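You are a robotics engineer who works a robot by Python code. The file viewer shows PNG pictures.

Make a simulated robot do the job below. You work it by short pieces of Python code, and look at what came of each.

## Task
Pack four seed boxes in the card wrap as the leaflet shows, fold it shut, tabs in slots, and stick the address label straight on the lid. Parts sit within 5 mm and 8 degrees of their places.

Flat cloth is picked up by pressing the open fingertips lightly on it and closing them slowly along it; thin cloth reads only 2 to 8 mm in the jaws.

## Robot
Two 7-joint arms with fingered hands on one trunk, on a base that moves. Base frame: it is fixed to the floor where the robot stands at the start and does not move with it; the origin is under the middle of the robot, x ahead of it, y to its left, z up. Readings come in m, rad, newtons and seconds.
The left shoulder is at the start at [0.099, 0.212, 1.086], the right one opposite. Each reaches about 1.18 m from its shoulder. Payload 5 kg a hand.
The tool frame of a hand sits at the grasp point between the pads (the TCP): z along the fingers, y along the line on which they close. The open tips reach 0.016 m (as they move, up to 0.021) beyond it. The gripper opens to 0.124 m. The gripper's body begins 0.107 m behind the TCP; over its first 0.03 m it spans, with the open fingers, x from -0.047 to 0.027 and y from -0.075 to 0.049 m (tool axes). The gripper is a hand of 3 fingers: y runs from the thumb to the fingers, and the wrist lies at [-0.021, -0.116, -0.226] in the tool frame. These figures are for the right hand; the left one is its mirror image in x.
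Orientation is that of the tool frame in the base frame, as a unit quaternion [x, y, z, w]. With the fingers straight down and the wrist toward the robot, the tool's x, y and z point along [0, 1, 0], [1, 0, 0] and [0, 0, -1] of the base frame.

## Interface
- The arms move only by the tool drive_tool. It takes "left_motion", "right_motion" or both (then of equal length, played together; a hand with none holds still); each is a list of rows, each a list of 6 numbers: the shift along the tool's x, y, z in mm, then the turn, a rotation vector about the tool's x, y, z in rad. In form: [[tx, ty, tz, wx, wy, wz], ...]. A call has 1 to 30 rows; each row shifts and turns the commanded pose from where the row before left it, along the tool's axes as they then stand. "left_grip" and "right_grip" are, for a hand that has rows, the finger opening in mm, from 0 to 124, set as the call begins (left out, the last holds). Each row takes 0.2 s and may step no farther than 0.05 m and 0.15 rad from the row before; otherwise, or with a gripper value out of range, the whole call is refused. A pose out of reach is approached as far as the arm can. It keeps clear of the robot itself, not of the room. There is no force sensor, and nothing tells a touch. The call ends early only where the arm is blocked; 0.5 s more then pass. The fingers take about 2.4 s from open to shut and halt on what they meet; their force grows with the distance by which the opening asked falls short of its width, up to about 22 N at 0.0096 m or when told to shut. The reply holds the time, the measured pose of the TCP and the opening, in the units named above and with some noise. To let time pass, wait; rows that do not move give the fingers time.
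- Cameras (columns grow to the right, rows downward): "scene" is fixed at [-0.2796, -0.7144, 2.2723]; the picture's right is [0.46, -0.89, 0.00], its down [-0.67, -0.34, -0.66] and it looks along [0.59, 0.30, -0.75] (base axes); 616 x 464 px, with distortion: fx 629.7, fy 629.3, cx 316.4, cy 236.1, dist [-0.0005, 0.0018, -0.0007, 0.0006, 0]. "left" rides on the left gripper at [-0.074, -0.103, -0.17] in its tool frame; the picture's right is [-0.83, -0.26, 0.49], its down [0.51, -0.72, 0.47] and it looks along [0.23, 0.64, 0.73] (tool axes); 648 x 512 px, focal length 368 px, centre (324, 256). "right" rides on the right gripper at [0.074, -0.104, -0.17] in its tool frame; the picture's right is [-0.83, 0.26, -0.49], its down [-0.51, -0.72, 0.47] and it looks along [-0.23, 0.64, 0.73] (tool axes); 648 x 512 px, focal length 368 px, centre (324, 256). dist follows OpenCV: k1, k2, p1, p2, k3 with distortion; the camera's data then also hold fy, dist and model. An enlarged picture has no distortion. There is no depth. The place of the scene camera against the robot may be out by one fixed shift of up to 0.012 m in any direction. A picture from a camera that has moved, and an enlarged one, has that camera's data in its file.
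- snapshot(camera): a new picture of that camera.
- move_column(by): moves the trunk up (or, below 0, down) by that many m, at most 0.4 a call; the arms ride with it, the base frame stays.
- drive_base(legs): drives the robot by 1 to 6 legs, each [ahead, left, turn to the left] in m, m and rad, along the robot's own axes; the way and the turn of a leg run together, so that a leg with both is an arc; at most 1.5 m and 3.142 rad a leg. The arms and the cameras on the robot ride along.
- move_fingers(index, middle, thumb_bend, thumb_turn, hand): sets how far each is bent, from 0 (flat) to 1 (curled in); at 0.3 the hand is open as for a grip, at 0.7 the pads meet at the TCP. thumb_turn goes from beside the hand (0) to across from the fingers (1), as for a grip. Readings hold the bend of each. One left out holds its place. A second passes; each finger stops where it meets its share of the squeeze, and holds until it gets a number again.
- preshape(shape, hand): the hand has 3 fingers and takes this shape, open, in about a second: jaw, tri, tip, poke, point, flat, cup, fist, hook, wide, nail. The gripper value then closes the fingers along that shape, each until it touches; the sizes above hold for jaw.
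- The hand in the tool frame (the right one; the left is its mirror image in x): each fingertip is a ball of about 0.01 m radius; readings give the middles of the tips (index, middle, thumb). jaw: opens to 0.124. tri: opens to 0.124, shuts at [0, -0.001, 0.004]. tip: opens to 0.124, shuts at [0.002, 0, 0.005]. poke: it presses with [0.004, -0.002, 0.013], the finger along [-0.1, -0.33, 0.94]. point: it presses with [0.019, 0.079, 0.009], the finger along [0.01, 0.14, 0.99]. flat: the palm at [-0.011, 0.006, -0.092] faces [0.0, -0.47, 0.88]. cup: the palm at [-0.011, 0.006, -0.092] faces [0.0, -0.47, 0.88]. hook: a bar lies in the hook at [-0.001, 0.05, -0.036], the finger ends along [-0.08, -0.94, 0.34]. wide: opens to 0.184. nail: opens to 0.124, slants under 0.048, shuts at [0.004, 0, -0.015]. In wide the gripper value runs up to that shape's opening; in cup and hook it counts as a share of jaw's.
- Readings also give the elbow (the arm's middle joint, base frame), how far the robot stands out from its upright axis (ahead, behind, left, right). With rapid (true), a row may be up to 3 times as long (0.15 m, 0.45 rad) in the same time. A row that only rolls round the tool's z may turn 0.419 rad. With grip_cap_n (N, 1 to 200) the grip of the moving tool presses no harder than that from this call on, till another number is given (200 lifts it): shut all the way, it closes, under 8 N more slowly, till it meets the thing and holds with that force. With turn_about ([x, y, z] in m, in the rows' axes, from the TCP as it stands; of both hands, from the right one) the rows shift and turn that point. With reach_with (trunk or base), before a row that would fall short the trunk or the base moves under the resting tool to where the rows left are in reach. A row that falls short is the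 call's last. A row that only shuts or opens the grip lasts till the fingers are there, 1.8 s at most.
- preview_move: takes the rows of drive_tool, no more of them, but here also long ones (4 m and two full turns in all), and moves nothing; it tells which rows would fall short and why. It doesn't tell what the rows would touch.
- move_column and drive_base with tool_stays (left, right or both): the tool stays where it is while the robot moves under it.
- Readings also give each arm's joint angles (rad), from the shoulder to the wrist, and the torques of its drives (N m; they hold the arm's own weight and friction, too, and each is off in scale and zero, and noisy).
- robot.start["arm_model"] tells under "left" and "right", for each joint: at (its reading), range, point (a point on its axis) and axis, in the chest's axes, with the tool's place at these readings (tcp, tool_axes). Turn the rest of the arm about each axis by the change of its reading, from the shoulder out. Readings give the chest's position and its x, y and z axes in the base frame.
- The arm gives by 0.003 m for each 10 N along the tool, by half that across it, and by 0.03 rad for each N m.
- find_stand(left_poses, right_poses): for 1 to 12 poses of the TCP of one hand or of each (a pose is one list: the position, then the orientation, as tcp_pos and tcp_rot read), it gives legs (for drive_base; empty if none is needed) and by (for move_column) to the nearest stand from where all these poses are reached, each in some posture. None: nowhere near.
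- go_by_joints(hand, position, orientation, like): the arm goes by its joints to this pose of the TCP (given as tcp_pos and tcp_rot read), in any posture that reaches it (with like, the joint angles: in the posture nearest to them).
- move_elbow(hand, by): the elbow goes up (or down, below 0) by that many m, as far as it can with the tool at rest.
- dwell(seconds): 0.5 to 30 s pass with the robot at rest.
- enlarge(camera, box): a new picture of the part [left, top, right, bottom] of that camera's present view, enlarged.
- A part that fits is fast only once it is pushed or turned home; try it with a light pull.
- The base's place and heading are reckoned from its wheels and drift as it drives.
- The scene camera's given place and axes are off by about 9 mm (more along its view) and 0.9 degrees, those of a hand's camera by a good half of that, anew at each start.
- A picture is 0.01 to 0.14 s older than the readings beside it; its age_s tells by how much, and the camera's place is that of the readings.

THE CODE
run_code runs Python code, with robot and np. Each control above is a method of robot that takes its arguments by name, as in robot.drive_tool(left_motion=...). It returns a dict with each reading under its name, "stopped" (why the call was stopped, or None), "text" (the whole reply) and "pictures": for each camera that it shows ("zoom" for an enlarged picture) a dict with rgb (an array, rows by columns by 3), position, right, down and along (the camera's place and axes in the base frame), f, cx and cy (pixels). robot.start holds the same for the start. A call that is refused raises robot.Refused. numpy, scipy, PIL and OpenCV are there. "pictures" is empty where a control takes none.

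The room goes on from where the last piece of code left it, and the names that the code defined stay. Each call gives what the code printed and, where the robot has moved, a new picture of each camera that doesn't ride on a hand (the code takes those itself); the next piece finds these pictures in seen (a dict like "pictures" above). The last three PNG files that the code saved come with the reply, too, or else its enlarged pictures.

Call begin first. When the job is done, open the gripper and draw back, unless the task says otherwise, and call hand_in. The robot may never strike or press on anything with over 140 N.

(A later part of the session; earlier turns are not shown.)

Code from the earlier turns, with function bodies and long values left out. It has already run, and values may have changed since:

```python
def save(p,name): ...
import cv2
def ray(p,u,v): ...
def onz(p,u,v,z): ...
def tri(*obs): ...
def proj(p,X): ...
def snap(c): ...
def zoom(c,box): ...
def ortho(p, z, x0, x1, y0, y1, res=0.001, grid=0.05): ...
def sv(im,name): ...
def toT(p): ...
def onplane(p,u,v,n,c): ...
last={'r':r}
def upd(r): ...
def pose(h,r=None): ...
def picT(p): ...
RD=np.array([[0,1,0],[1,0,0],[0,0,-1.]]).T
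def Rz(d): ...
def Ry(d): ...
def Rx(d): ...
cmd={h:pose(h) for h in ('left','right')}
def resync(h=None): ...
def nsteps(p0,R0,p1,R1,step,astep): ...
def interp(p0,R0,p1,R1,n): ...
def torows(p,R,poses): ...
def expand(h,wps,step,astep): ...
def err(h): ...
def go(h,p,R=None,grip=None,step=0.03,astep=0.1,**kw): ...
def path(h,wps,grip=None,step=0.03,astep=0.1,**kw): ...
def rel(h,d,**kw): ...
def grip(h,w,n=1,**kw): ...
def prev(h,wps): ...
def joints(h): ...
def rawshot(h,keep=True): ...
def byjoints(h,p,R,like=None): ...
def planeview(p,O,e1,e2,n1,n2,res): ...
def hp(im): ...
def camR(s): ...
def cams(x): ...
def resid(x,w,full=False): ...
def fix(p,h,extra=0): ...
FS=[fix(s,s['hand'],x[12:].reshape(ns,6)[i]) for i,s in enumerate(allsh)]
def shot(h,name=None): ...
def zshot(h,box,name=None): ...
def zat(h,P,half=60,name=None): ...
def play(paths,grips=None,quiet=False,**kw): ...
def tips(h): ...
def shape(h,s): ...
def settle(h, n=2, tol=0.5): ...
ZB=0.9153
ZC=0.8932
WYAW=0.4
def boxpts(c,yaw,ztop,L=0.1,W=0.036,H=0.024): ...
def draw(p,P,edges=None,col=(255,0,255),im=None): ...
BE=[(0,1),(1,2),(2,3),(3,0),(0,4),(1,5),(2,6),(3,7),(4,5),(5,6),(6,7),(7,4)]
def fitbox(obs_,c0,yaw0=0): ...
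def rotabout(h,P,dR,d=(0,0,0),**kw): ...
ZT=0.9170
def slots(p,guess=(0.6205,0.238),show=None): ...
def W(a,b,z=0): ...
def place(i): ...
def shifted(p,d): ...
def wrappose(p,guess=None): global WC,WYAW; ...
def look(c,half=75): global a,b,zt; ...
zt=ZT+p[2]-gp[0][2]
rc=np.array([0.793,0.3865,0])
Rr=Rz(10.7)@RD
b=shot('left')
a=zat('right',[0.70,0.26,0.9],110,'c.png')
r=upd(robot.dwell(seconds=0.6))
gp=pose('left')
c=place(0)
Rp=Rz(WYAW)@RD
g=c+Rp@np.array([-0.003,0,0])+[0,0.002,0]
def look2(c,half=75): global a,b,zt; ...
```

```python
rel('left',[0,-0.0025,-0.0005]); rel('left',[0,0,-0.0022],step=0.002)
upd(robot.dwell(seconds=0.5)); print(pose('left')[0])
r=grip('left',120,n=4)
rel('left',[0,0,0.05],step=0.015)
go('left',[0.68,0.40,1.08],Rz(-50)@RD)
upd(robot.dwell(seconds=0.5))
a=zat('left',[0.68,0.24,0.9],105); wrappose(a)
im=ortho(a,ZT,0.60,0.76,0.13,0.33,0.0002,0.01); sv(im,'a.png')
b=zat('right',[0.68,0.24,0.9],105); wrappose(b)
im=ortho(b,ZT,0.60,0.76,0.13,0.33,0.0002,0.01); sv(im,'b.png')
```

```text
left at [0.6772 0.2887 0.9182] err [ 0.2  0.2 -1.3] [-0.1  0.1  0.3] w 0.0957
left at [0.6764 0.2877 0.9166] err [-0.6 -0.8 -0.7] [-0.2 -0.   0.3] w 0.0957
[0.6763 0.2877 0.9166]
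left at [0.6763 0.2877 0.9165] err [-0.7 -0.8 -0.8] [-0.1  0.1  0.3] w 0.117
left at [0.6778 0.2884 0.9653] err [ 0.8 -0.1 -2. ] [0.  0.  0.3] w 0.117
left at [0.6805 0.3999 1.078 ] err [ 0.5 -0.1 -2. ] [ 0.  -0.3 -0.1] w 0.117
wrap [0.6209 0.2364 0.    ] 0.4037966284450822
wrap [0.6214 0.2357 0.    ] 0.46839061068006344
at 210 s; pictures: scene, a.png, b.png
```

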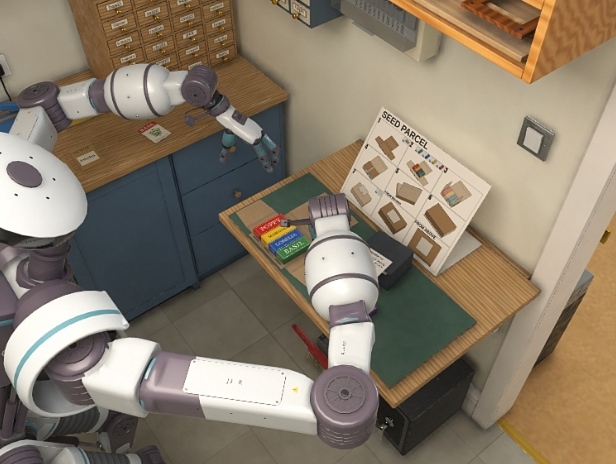

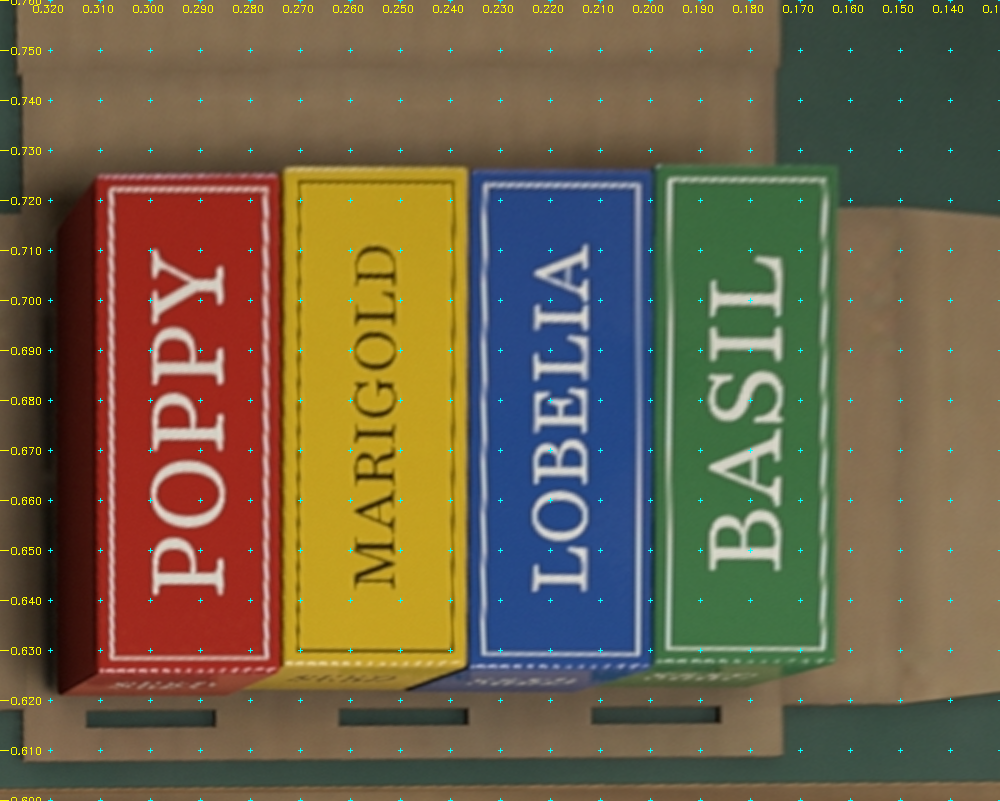

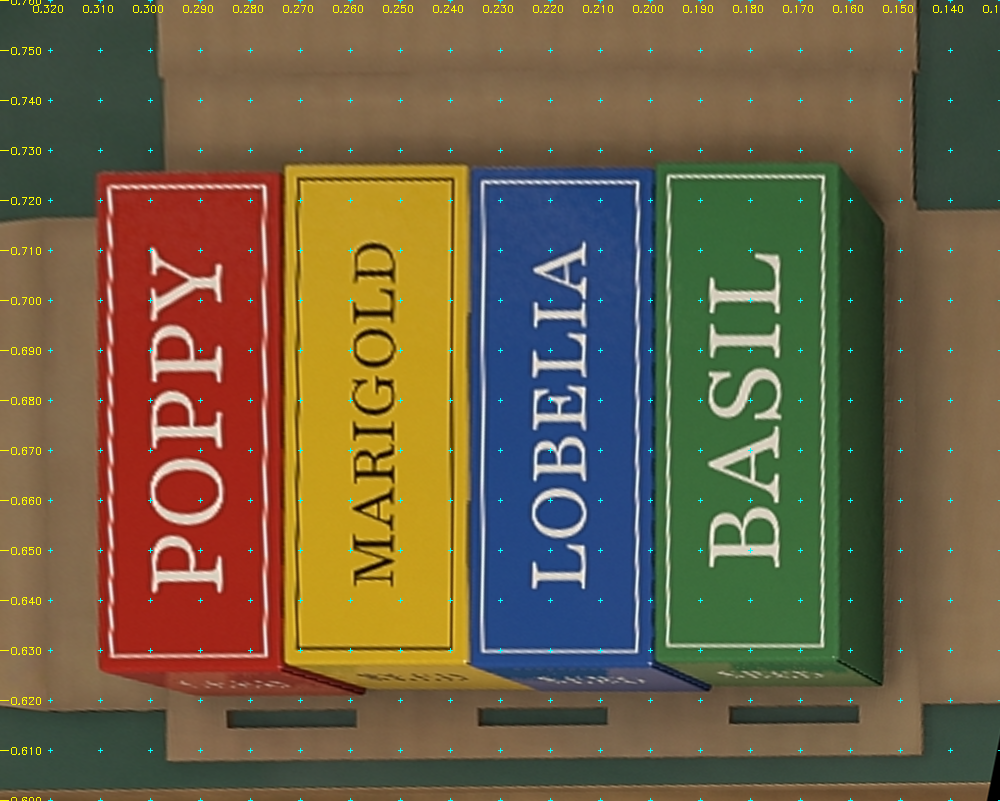

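```python
shape('left','nail')
go('left',[0.68,0.33,0.99],RD,grip=40)
upd(robot.dwell(seconds=1.0))
print(last['r']['left_fingertips'],last['r']['left_bend'],tips('left'))
shot('right','a.png')
z=zat('right',pose('left')[0]+[0,0,0.02],60)
im=draw(z,tips('left')); im=draw(z,[pose('left')[0]],col=(0,255,0),im=im); sv(im,'b.png')
zshot('left',[270,240,440,420],'c.png')
```

```text
left at [0.681  0.329  0.9906] err [ 1.  -1.   0.6] [-0.1 -0.4  0.1] w 0.0424
[[-0.0034, 0.0295, -0.015], [0.013, -0.0033, -0.0572], [-0.0028, -0.0313, -0.0171]] [0.68, 0.93, 0.5, 1.0] [[0.7105 0.3256 1.0057]
 [0.6774 0.3421 1.0477]
 [0.6497 0.3264 1.0074]]
at 215 s; pictures: scene, a.png, b.png, c.png
```

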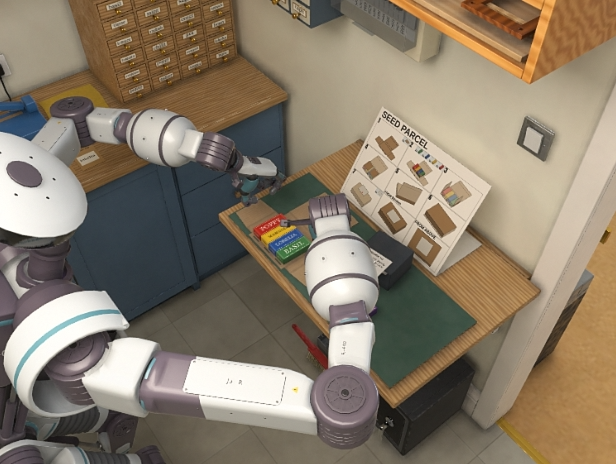

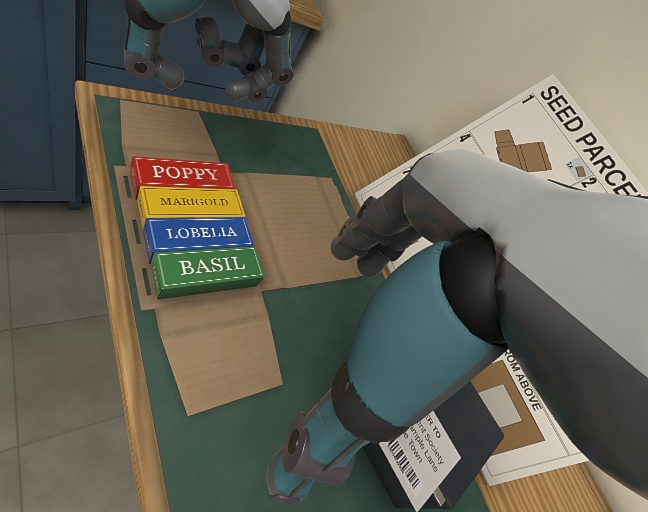

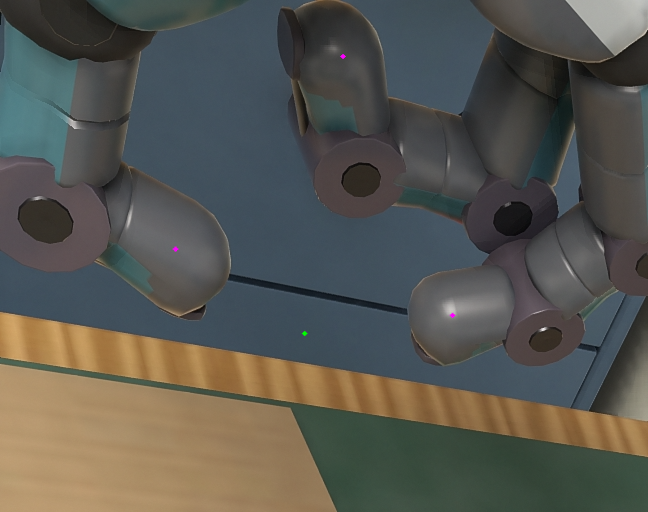

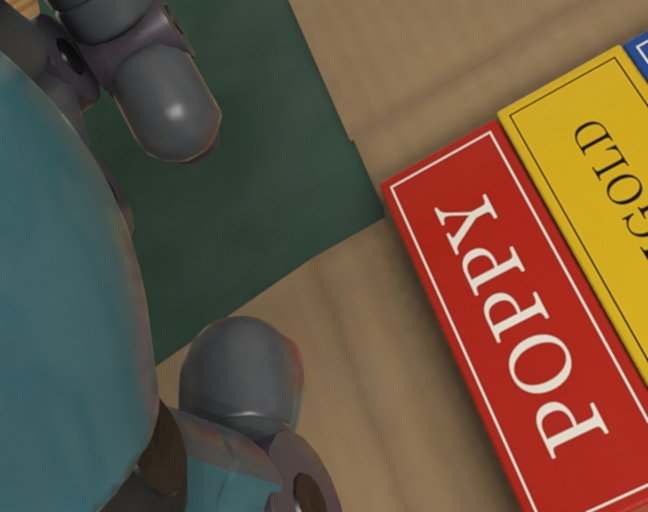

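```python
go('left',[0.70,0.30,1.0],Rz(-25)@Rx(-35)@RD)
upd(robot.dwell(seconds=0.5))
def sideview(cam,h,name,y0=-0.07,y1=0.07,z0=-0.07,z1=0.025,x=0.0,res=0.00014,half=55):
    p,R=pose(h); z=zat(cam,p+R@[0,(y0+y1)/2,(z0+z1)/2],half)
    z=dict(z); z.pop('hand')
    im,_=planeview(z,p+R@[x,y0,z0],R[:,1],R[:,2],int((y1-y0)/res),int((z1-z0)/res),res); im=np.ascontiguousarray(im)
    for yy in np.arange(y0,y1,0.01):
        cv2.putText(im,'%d'%round(yy*1000),(int((yy-y0)/res)-8,12),0,0.4,(255,255,0),1)
        for zz in np.arange(z0,z1,0.01):
            cv2.drawMarker(im,(int(round((yy-y0)/res)),int(round((zz-z0)/res))),(0,255,255),cv2.MARKER_CROSS,5,1)
            cv2.putText(im,'%d'%round(zz*1000),(2,int((zz-z0)/res)+4),0,0.4,(255,255,0),1)
    for t in last['r'][h+'_fingertips']: cv2.circle(im,(int((t[1]-y0)/res),int((t[2]-z0)/res)),int(0.01/res),(255,0,255),1,cv2.LINE_AA)
    sv(im,name); print('cam dir in tool',R.T@(z['position']-p),last['r'][h+'_fingertips'])
sideview('right','left','a.png',x=-0.003)
grip('left',10); upd(robot.dwell(seconds=0.5)); sideview('right','left','b.png',x=-0.004)
shape('left','jaw'); grip('left',30); upd(robot.dwell(seconds=1)); sideview('right','left','c.png',x=-0.004)
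```

```text
left at [0.7002 0.3009 0.9992] err [ 0.2  0.9 -0.8] [-0.1 -0.5  0.3] w 0.0398
cam dir in tool [-0.3859 -0.0182 -0.0132] [[-0.0034, 0.0295, -0.015], [0.013, -0.0033, -0.0572], [-0.0028, -0.0313, -0.0171]]
left at [0.6999 0.301  0.9993] err [-0.1  1.  -0.7] [-0.2 -0.3  0.4] w 0.0113
cam dir in tool [-0.3859 -0.0181 -0.013 ] [[-0.0064, 0.0144, -0.0149], [0.013, -0.0044, -0.0554], [-0.0029, -0.0183, -0.0169]]
left at [0.6999 0.301  0.9993] err [-0.1  1.  -0.7] [-0.2 -0.3  0.4] w 0.0301
cam dir in tool [-0.3859 -0.0181 -0.013 ] [[-0.0082, 0.0234, 0.0047], [0.0154, 0.0248, 0.0054], [0.0001, -0.0255, 0.0043]]
at 224 s; pictures: scene, a.png, b.png, c.png
```

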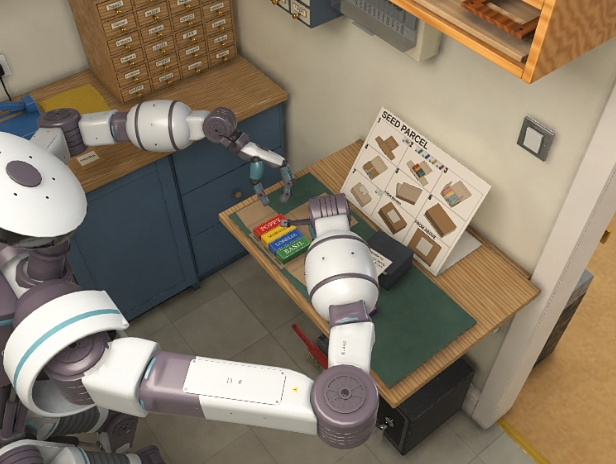

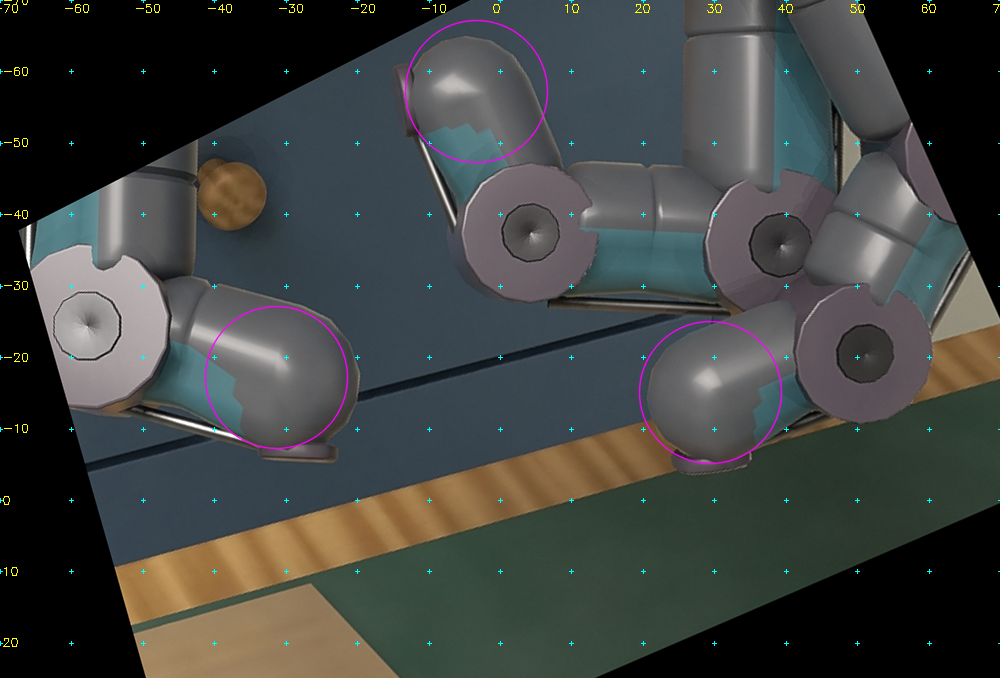

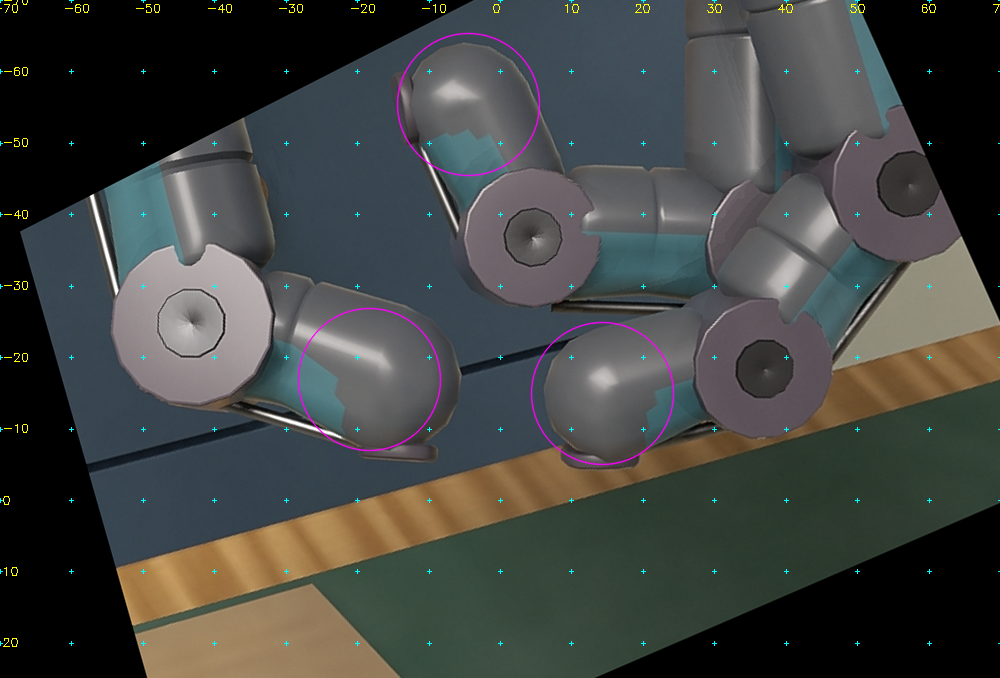

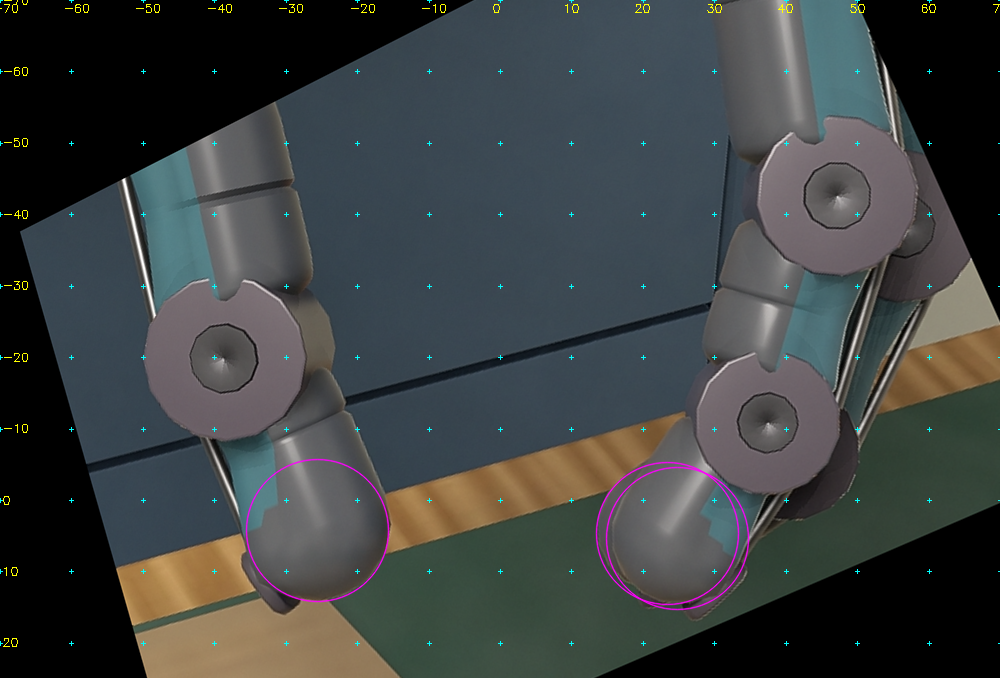

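```python
shape('left','nail')
go('left',[0.66,0.40,0.99],Rz(-60)@RD,grip=44)
go('left',[0.64,0.44,0.95],Rz(-70)@Ry(-20)@RD); joints('left')
upd(robot.dwell(seconds=0.5))
p1=shot('left','a.png')
z1=zat('left',[0.625,0.415,0.892],35,'b.png')
z2=zat('right',[0.625,0.415,0.892],30,'c.png')
print(z1['position'])
```

```text
left at [0.6597 0.4016 0.9885] err [-0.3  1.6 -1.5] [-0.1 -0.3  0.3] w 0.0463
left at [0.6378 0.4382 0.9505] err [-2.2 -1.8  0.5] [ 0.2 -0.3 -0.1] w 0.0437
left [1.299, 1.194, -0.99, 1.812, 2.107, -0.848, -1.021] elbow [0.1954 0.8123 1.1437]
[0.5149 0.5633 1.0788]
at 229 s; pictures: scene, a.png, b.png, c.png
```

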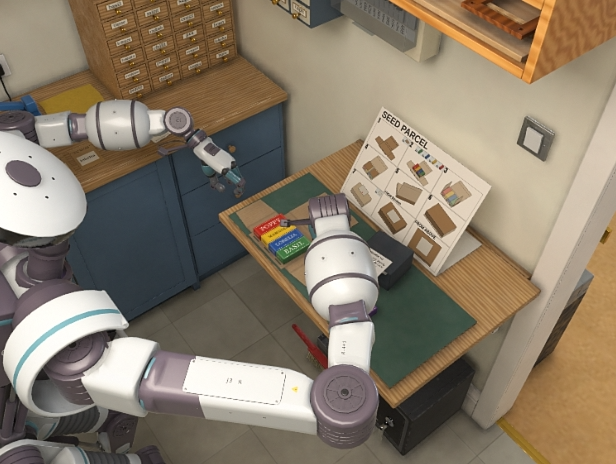

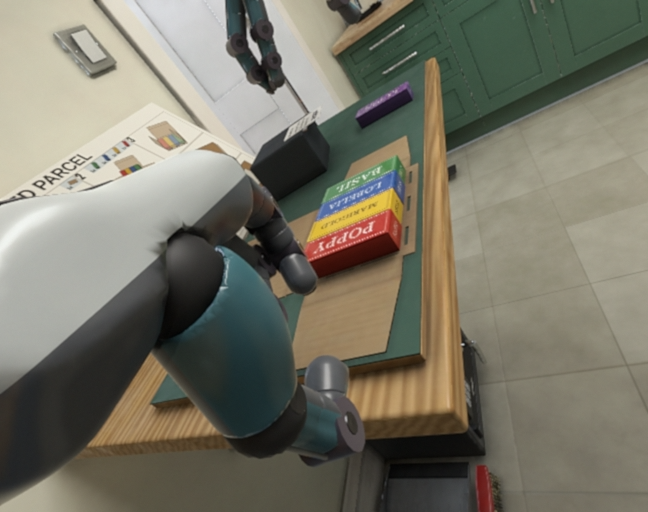

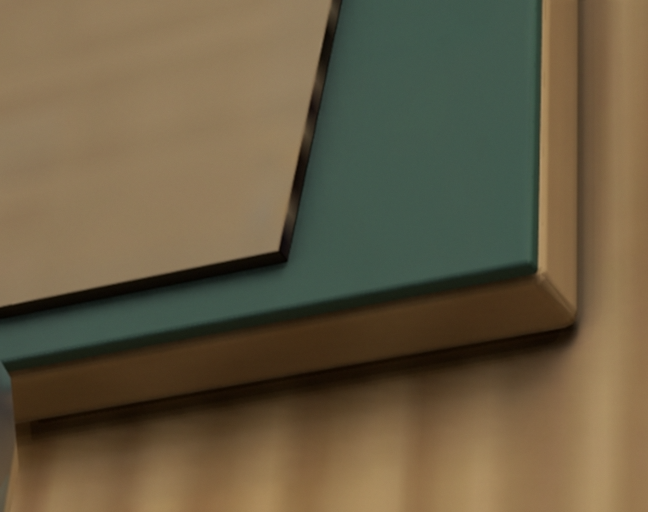

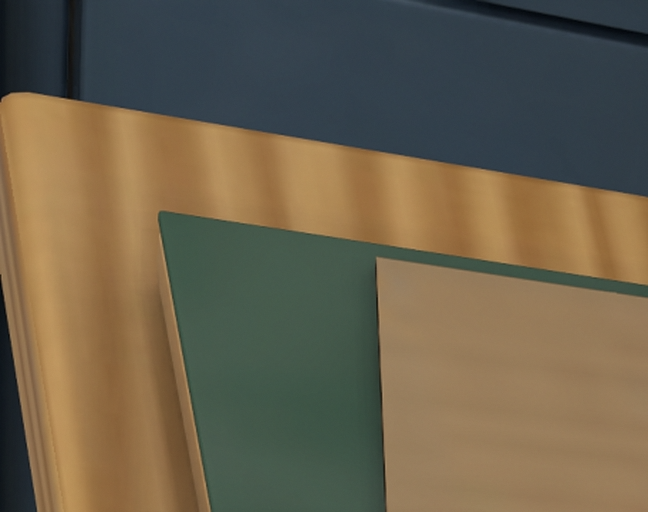

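```python
cb=tri((z1,538,262),(z2,160,211)); print(cb)
cf=tri((z1,280,250),(z2,377,258)); print(cf)
def below(p,P,u,v):
    zs=np.linspace(-0.03,0.0,301); uv=proj(p,P+np.outer(zs,[0,0,1])); i=np.argmin(np.linalg.norm(uv-[u,v],axis=1)); return zs[i],uv[i]
print(below(z1,cb[0],577,325),below(z1,cf[0],288,263))
ZM=0.8912
print('far left corner',onz(FS[4],363,217,ZM),'near left',onz(FS[4],414,498,ZM),'far right',onz(FS[7],341,226,ZM),'far edge',onz(FS[3],545,125,ZM), onz(FS[9],300,180,ZM))
print('table corner',tri((p1,468,431),(z2,3,95)))
sv(ortho(FS[3],ZM,0.86,0.98,0.05,0.33,0.0003,0.02),'a.png')
```

```text
(array([0.6051, 0.419 , 0.8912]), [0.8, 0.8])
(array([0.6298, 0.4141, 0.8934]), [0.5, 0.5])
(np.float64(-0.009899999999999999), array([576.8595, 325.2515])) (np.float64(-0.0023), array([285.9037, 264.2896]))
far left corner [0.9145 0.4178 0.8912] near left [0.6054 0.419  0.8912] far right [ 0.9243 -0.2777  0.8912] far edge [0.9184 0.0449 0.8912] [0.8894 0.1444 0.8912]
table corner (array([0.5888, 0.4605, 0.8697]), [3.6, 3.6])
at 229 s; pictures: a.png
```

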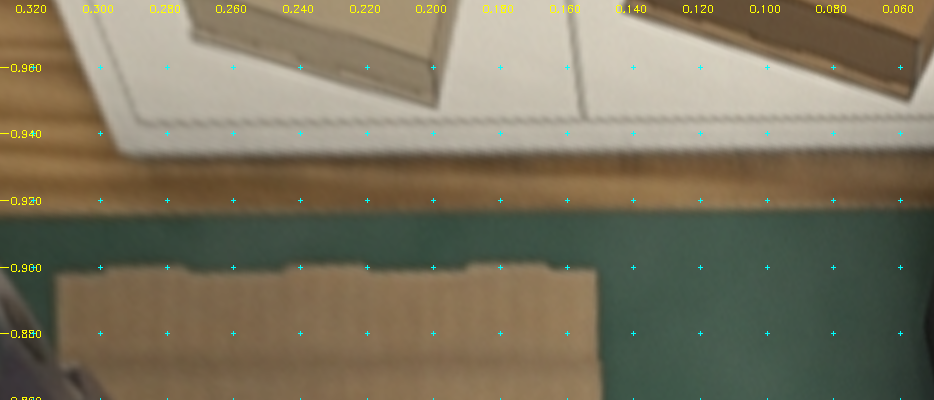

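```python
go('left',[0.70,0.40,1.02],Rz(-70)@RD)
shape('left','jaw')
go('right',[0.62,0.0,1.06],Rz(45)@RD)
Rl=Rz(-90)@RD
path('left',[([0.80,0.238,1.0],Rl),([0.80,0.238,0.925],Rl)],grip=100,grip_cap_n=200); joints('left')
def state(h):
    r=last['r']; print(np.round(pose(h)[0],4),'e',np.round(err(h)[0],1),'tq',r[h+'_joint torques'],'tips',np.round(np.array(r[h+'_fingertips'])*1000,1).tolist())
for z in (0.916,0.913,0.911,0.909,0.907):
    go('left',[0.80,0.238,z],quiet=True); state('left')
a=zat('right',[0.74,0.24,0.9],120,'a.png'); wrappose(a)
zat('right',[0.80,0.18,0.9],35,'b.png')
```

```text
left at [0.6964 0.4003 1.0184] err [-3.6  0.3 -1.6] [-0.1 -0.   0.1] w 0.044
right at [0.6202 0.0019 1.0586] err [ 0.2  1.9 -1.4] [ 0.1 -0.2 -0.3] w 0.1176
left at [0.8013 0.2397 0.9248] err [ 1.3  1.7 -0.2] [-0.   0.2 -0.2] w 0.0976
left [1.677, 0.513, -1.22, 1.232, 1.77, -1.267, -1.0] elbow [0.4485 0.5916 1.1312]
[0.8    0.2386 0.9158] e [ 0.   0.6 -0.2] tq [63.83, 1.79, 23.37, 7.54, 0.5, 0.75, 0.43] tips [[-9.0, 58.8, 5.4], [14.9, 59.3, 4.4], [0.0, -60.9, 2.6]]
[0.7996 0.2388 0.913 ] e [-0.4  0.8  0. ] tq [62.92, 1.87, 25.3, 6.97, 0.66, 0.66, 0.2] tips [[-9.0, 58.8, 5.4], [14.9, 59.3, 4.4], [0.0, -60.9, 2.6]]
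[0.7992 0.2383 0.9101] e [-0.8  0.3 -0.9] tq [63.29, 1.49, 24.09, 7.33, 0.67, 0.9, 0.41] tips [[-9.0, 58.8, 5.4], [14.9, 59.3, 4.4], [0.0, -60.9, 2.6]]
[0.7993 0.238  0.9098] e [-0.7 -0.   0.8] tq [60.63, 2.8, 22.05, 8.39, 0.32, 0.58, 0.28] tips [[-9.0, 58.8, 5.4], [15.2, 58.5, 3.7], [0.0, -60.9, 2.6]]
[0.8003 0.2378 0.9086] e [ 0.3 -0.2  1.6] tq [57.42, 2.53, 20.91, 7.09, 0.27, 0.67, 0.29] tips [[-9.0, 58.8, 5.4], [15.2, 58.5, 3.7], [0.0, -60.9, 2.6]]
wrap [0.6203 0.2344 0.    ] 0.42557593310384734
at 238 s; pictures: scene, a.png, b.png
```

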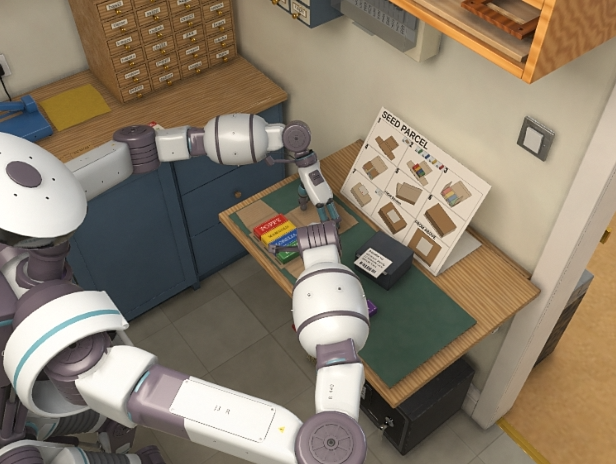

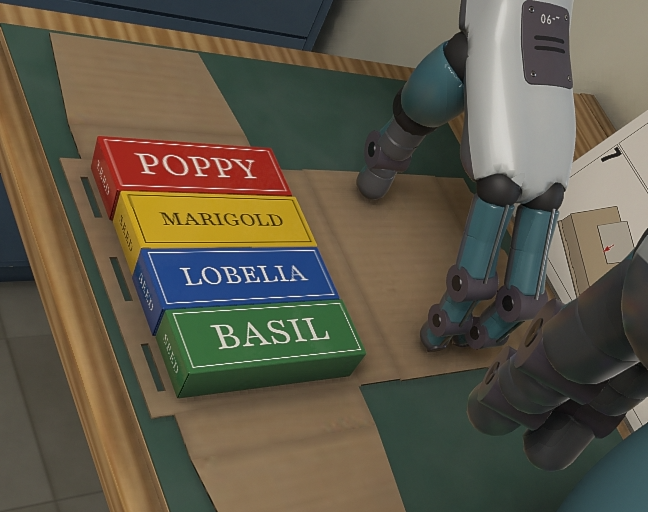

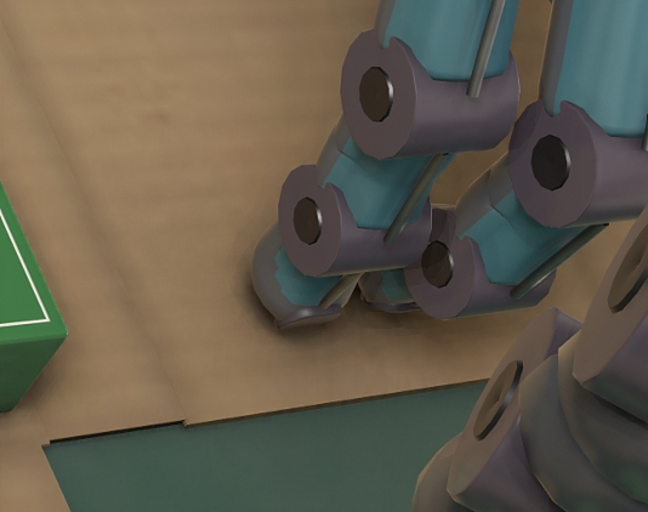

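```python
go('left',[0.80,0.238,0.907],Rx(-1.0)@Rl,quiet=True); state('left')
rel('left',[-0.015,0,0],step=0.003,quiet=True); state('left')
a=zat('right',[0.72,0.24,0.9],120,'a.png'); wrappose(a,(0.61,0.236))
zat('right',[0.785,0.30,0.9],30,'b.png')
```

```text
[0.8   0.237 0.909] e [ 0. -1.  2.] tq [58.7, 2.17, 20.53, 5.72, 0.02, 0.71, 0.32] tips [[-9.0, 58.8, 5.4], [15.1, 59.0, 5.3], [0.0, -60.9, 2.6]]
[0.7849 0.2373 0.9087] e [-0.1 -0.7  1.7] tq [56.71, 1.51, 19.68, 6.17, 0.47, 0.34, 0.46] tips [[-9.2, 54.6, 6.2], [15.7, 59.0, 5.2], [2.4, -59.2, 3.5]]
wrap [0.6203 0.2346 0.    ] 0.4739675751754505
at 240 s; pictures: scene, a.png, b.png
```

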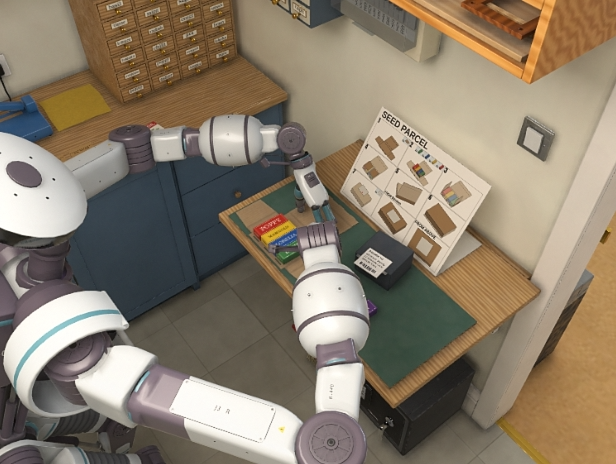

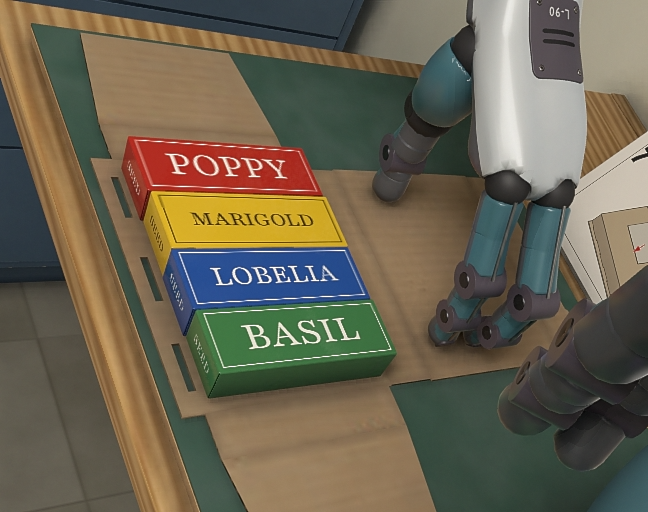

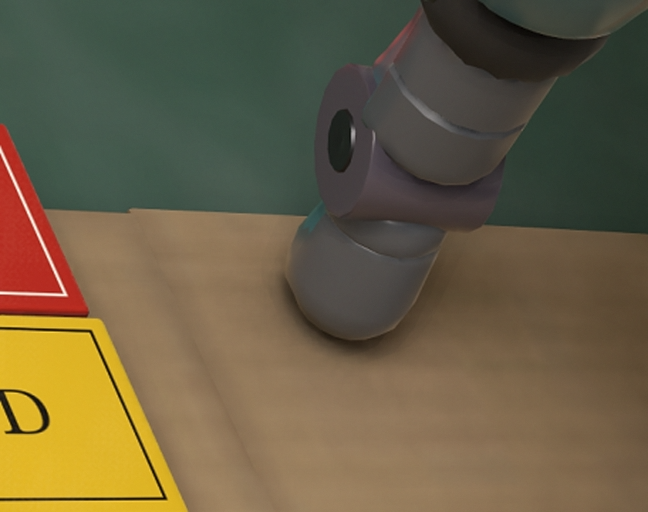

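```python
def fingers(h,**kw): return upd(robot.move_fingers(hand=h,**kw))
shape('right','nail')
Rn=Rz(90)@Ry(6)@RD
go('right',[0.66,0.05,0.99],Rn,grip=44,grip_cap_n=200); upd(robot.dwell(seconds=1.0)); state('right')
fingers('right',index=0.95); upd(robot.dwell(seconds=0.7)); state('right'); print(last['r']['right_bend'])
def tipgo(h,i,P,R=None,**kw):
    R=cmd[h][1] if R is None else R
    return go(h,np.array(P)-R@np.array(last['r'][h+'_fingertips'][i]),R,**kw)
tipgo('right',2,[0.677,0.042,0.92]); state('right'); print(tips('right'))
shot('right','a.png'); shot('left','b.png')
```

```text
right at [0.6601 0.0506 0.989 ] err [ 0.1  0.6 -1. ] [-0.2 -0.   0.1] w 0.0415
[0.6601 0.0506 0.9892] e [ 0.1  0.6 -0.8] tq [37.37, 2.94, 17.9, 0.23, 1.12, 0.87, 0.24] tips [[4.0, 32.0, -14.5], [-12.7, -5.2, -56.8], [3.1, -32.3, -15.6]]
[0.6601 0.0503 0.9892] e [ 0.1  0.3 -0.8] tq [36.99, 2.5, 17.74, 0.08, 1.12, 0.89, 0.19] tips [[8.3, -11.8, -47.5], [-12.7, -5.2, -56.8], [3.8, -32.8, -15.9]]
[0.9, 0.93, 0.47, 1.0]
right at [0.6811 0.073  0.8982] err [ 0.3  0.1 -2.6] [-0.2 -0.   0. ] w 0.0321
[0.6811 0.073  0.8982] e [ 0.3  0.1 -2.6] tq [39.22, 4.04, 17.52, 1.54, 1.03, 0.88, 0.28] tips [[8.3, -13.9, -59.1], [-12.7, -5.2, -56.8], [3.8, -32.8, -15.9]]
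[[0.6727 0.0656 0.9584]
 [0.6937 0.074  0.9552]
 [0.6773 0.0422 0.9176]]
at 248 s; pictures: scene, a.png, b.png
```

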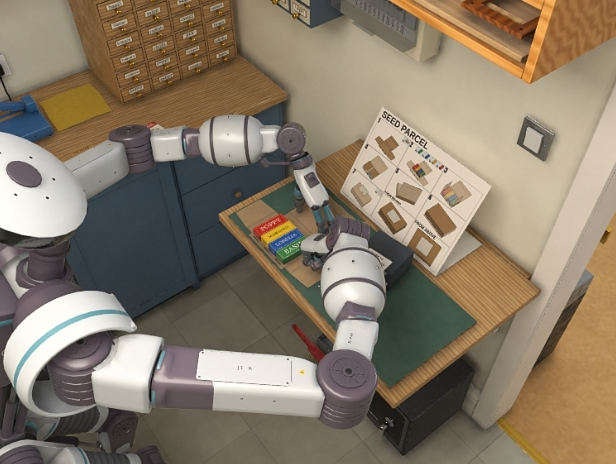

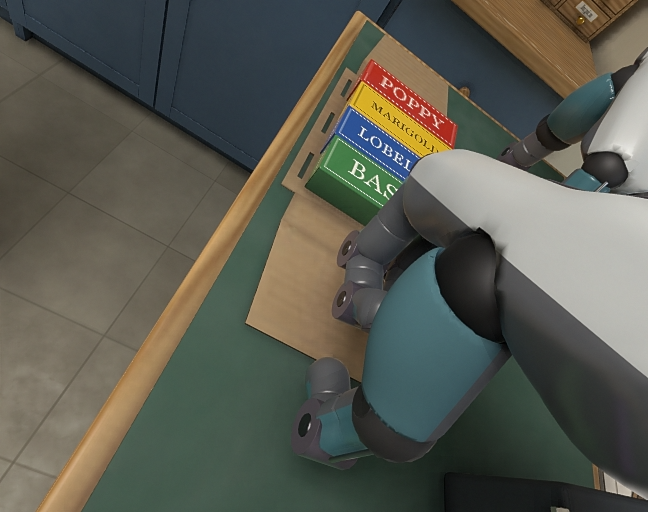

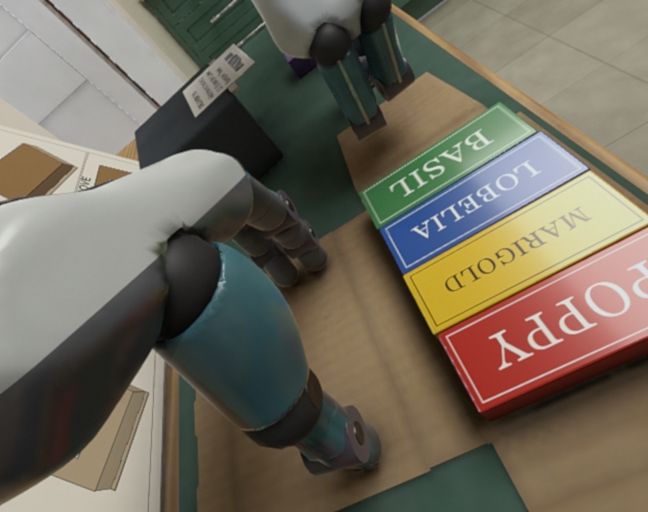

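```python
b=shot('right'); print('flap corner',onz(b,246,321,ZC),onz(b,360,381,ZC))
rel('right',[0,0,-0.010],step=0.004,quiet=True); state('right')
for i in range(4):
    rel('right',[0,0,-0.0015],quiet=True); state('right'); print(tips('right')[2])
zshot('right',[260,320,400,430],'a.png')
```

```text
flap corner [0.6336 0.0592 0.8932] [0.7089 0.0592 0.8932]
[0.6812 0.0739 0.8879] e [ 0.4  0.9 -2.9] tq [39.32, 3.6, 17.65, 1.52, 1.08, 0.86, 0.23] tips [[8.3, -13.9, -59.1], [-12.7, -5.2, -56.8], [3.8, -32.8, -15.9]]
[0.6802 0.0738 0.8868] e [-0.6  0.8 -2.5] tq [39.41, 3.97, 17.73, 1.34, 0.98, 0.81, 0.23] tips [[8.3, -13.9, -59.1], [-12.7, -5.2, -56.8], [3.8, -32.8, -15.9]]
[0.6764 0.0429 0.9062]
[0.6801 0.0739 0.8862] e [-0.7  1.  -1.6] tq [38.78, 3.49, 17.45, 1.57, 1.08, 0.81, 0.21] tips [[8.3, -13.9, -59.1], [-12.7, -5.2, -56.8], [3.8, -32.8, -15.9]]
[0.6763 0.043  0.9056]
[0.6806 0.0741 0.8851] e [-0.2  1.2 -1.2] tq [37.66, 3.35, 16.76, 1.28, 1.12, 0.8, 0.18] tips [[8.3, -13.9, -59.1], [-12.7, -5.2, -56.8], [3.8, -32.8, -15.9]]
[0.6768 0.0433 0.9045]
[0.6805 0.0745 0.8846] e [-0.3  1.6 -0.2] tq [38.48, 2.93, 16.66, 1.74, 1.01, 0.91, 0.24] tips [[8.3, -13.9, -59.1], [-12.7, -5.2, -56.8], [3.8, -32.8, -15.9]]
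[0.6767 0.0437 0.904 ]
at 251 s; pictures: scene, a.png
```

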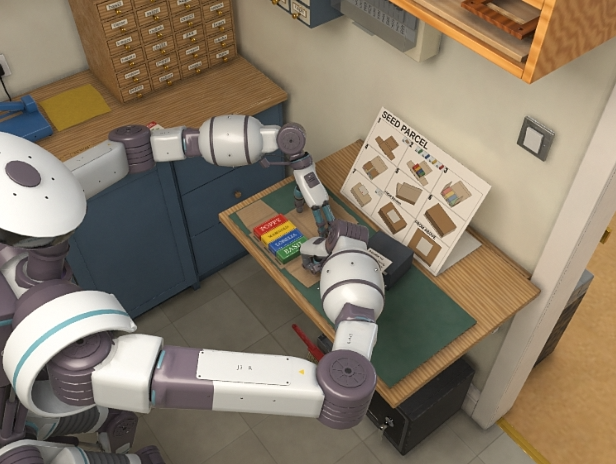

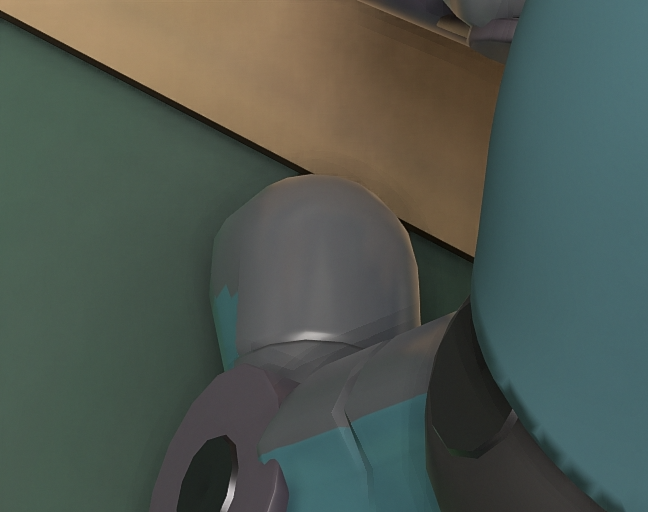

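```python
rel('right',[0,0,-0.001],quiet=True); state('right')
ims=[]
for d in (0.006,0.003,0.002,0.002):
    rel('right',[0,d,0],step=0.002,quiet=True); state('right'); print(tips('right')[2])
    z=zshot('right',[230,290,400,424]); ims.append(np.asarray(z['rgb']).astype(np.uint8))
def grid(ims,name,n=2):
    while len(ims)%n: ims=ims+[np.zeros_like(ims[0])]
    sv(np.vstack([np.hstack(ims[i:i+n]) for i in range(0,len(ims),n)]),name)
grid(ims,'a.png')
```

```text
[0.6809 0.0751 0.8826] e [ 0.1  2.1 -1.2] tq [36.83, 2.99, 15.22, 1.47, 0.8, 0.74, 0.2] tips [[8.3, -13.9, -59.1], [-12.7, -5.2, -56.8], [3.5, -33.6, -16.9]]
[0.6818 0.08   0.8843] e [1.  1.  0.5] tq [36.94, 2.23, 16.39, 1.36, 0.96, 1.19, 0.18] tips [[8.3, -13.9, -59.1], [-12.7, -5.2, -56.8], [3.5, -33.6, -16.9]]
[0.6781 0.0485 0.9048]
[0.6819 0.0821 0.8836] e [ 1.1  0.1 -0.2] tq [36.97, 2.64, 16.17, 1.83, 1.11, 1.17, 0.16] tips [[8.3, -13.9, -59.1], [-12.7, -5.2, -56.8], [3.5, -33.6, -16.9]]
[0.6782 0.0506 0.9041]
[0.6815 0.0827 0.884 ] e [ 0.7 -1.3  0.2] tq [37.12, 1.15, 16.11, 2.45, 1.2, 1.37, 0.24] tips [[8.3, -13.9, -59.1], [-12.7, -5.2, -56.8], [3.0, -32.8, -15.4]]
[0.6783 0.0518 0.903 ]
[0.6819 0.0837 0.885 ] e [ 1.1 -2.2  1.2] tq [36.28, 0.5, 16.13, 2.81, 1.6, 1.44, 0.28] tips [[8.3, -13.9, -59.1], [-12.7, -5.2, -56.8], [2.8, -33.7, -15.5]]
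[0.6789 0.052  0.9042]
at 255 s; pictures: scene, a.png
```

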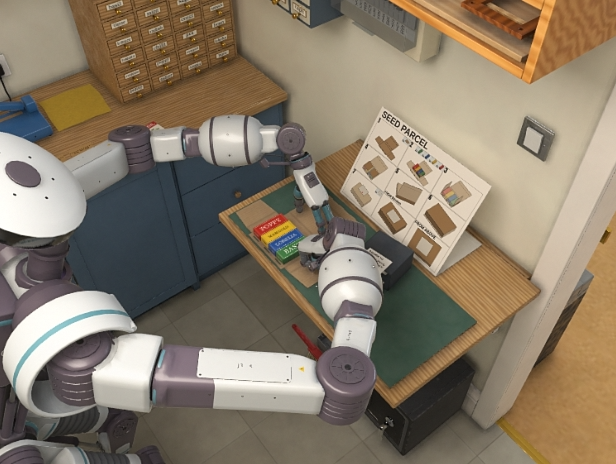

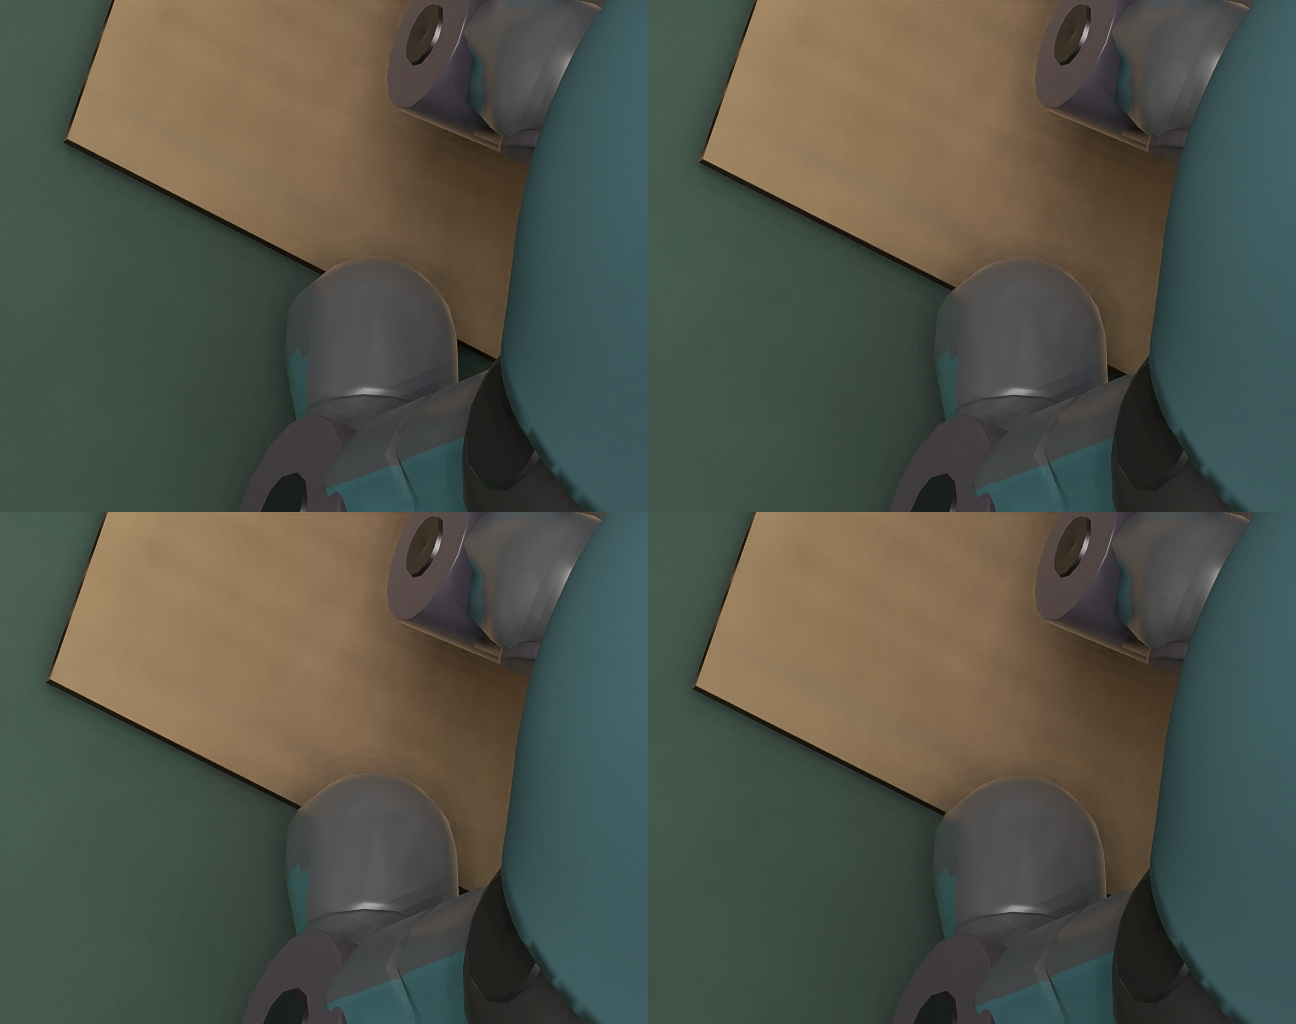

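```python
ims=[]
for d in ([0,0.001,0.003],[0,0.0,0.003],[0,0.001,0.004],[0,0.001,0.005]):
    rel('right',d,step=0.002,quiet=True); state('right'); print(tips('right')[2])
    z=zshot('right',[230,290,400,424]); ims.append(np.asarray(z['rgb']).astype(np.uint8))
grid(ims,'a.png')
shot('left','b.png')
```

```text
[0.6809 0.0875 0.8849] e [ 0.1  0.5 -1.9] tq [39.0, 1.32, 18.48, 2.12, 1.44, 1.63, 0.23] tips [[8.3, -13.9, -59.1], [-12.7, -5.2, -56.8], [2.8, -33.7, -15.5]]
[0.678  0.0556 0.9039]
[0.6809 0.0866 0.8883] e [ 0.1 -0.4 -1.5] tq [39.77, 2.1, 18.12, 2.14, 1.33, 1.29, 0.25] tips [[8.3, -13.9, -59.1], [-12.7, -5.2, -56.8], [2.8, -33.7, -15.5]]
[0.678  0.0547 0.9073]
[0.6813 0.0881 0.8909] e [ 0.5  0.1 -2.9] tq [40.15, 1.29, 18.49, 2.1, 1.37, 1.63, 0.27] tips [[8.3, -13.9, -59.1], [-12.7, -5.2, -56.8], [3.1, -34.9, -15.4]]
[0.6781 0.055  0.9099]
[0.6805 0.0884 0.8975] e [-0.3 -0.6 -1.3] tq [40.18, 1.67, 18.53, 1.85, 1.21, 1.51, 0.24] tips [[8.3, -13.9, -59.1], [-12.7, -5.2, -56.8], [3.1, -34.9, -15.4]]
[0.6773 0.0553 0.9165]
at 259 s; pictures: scene, a.png, b.png
```

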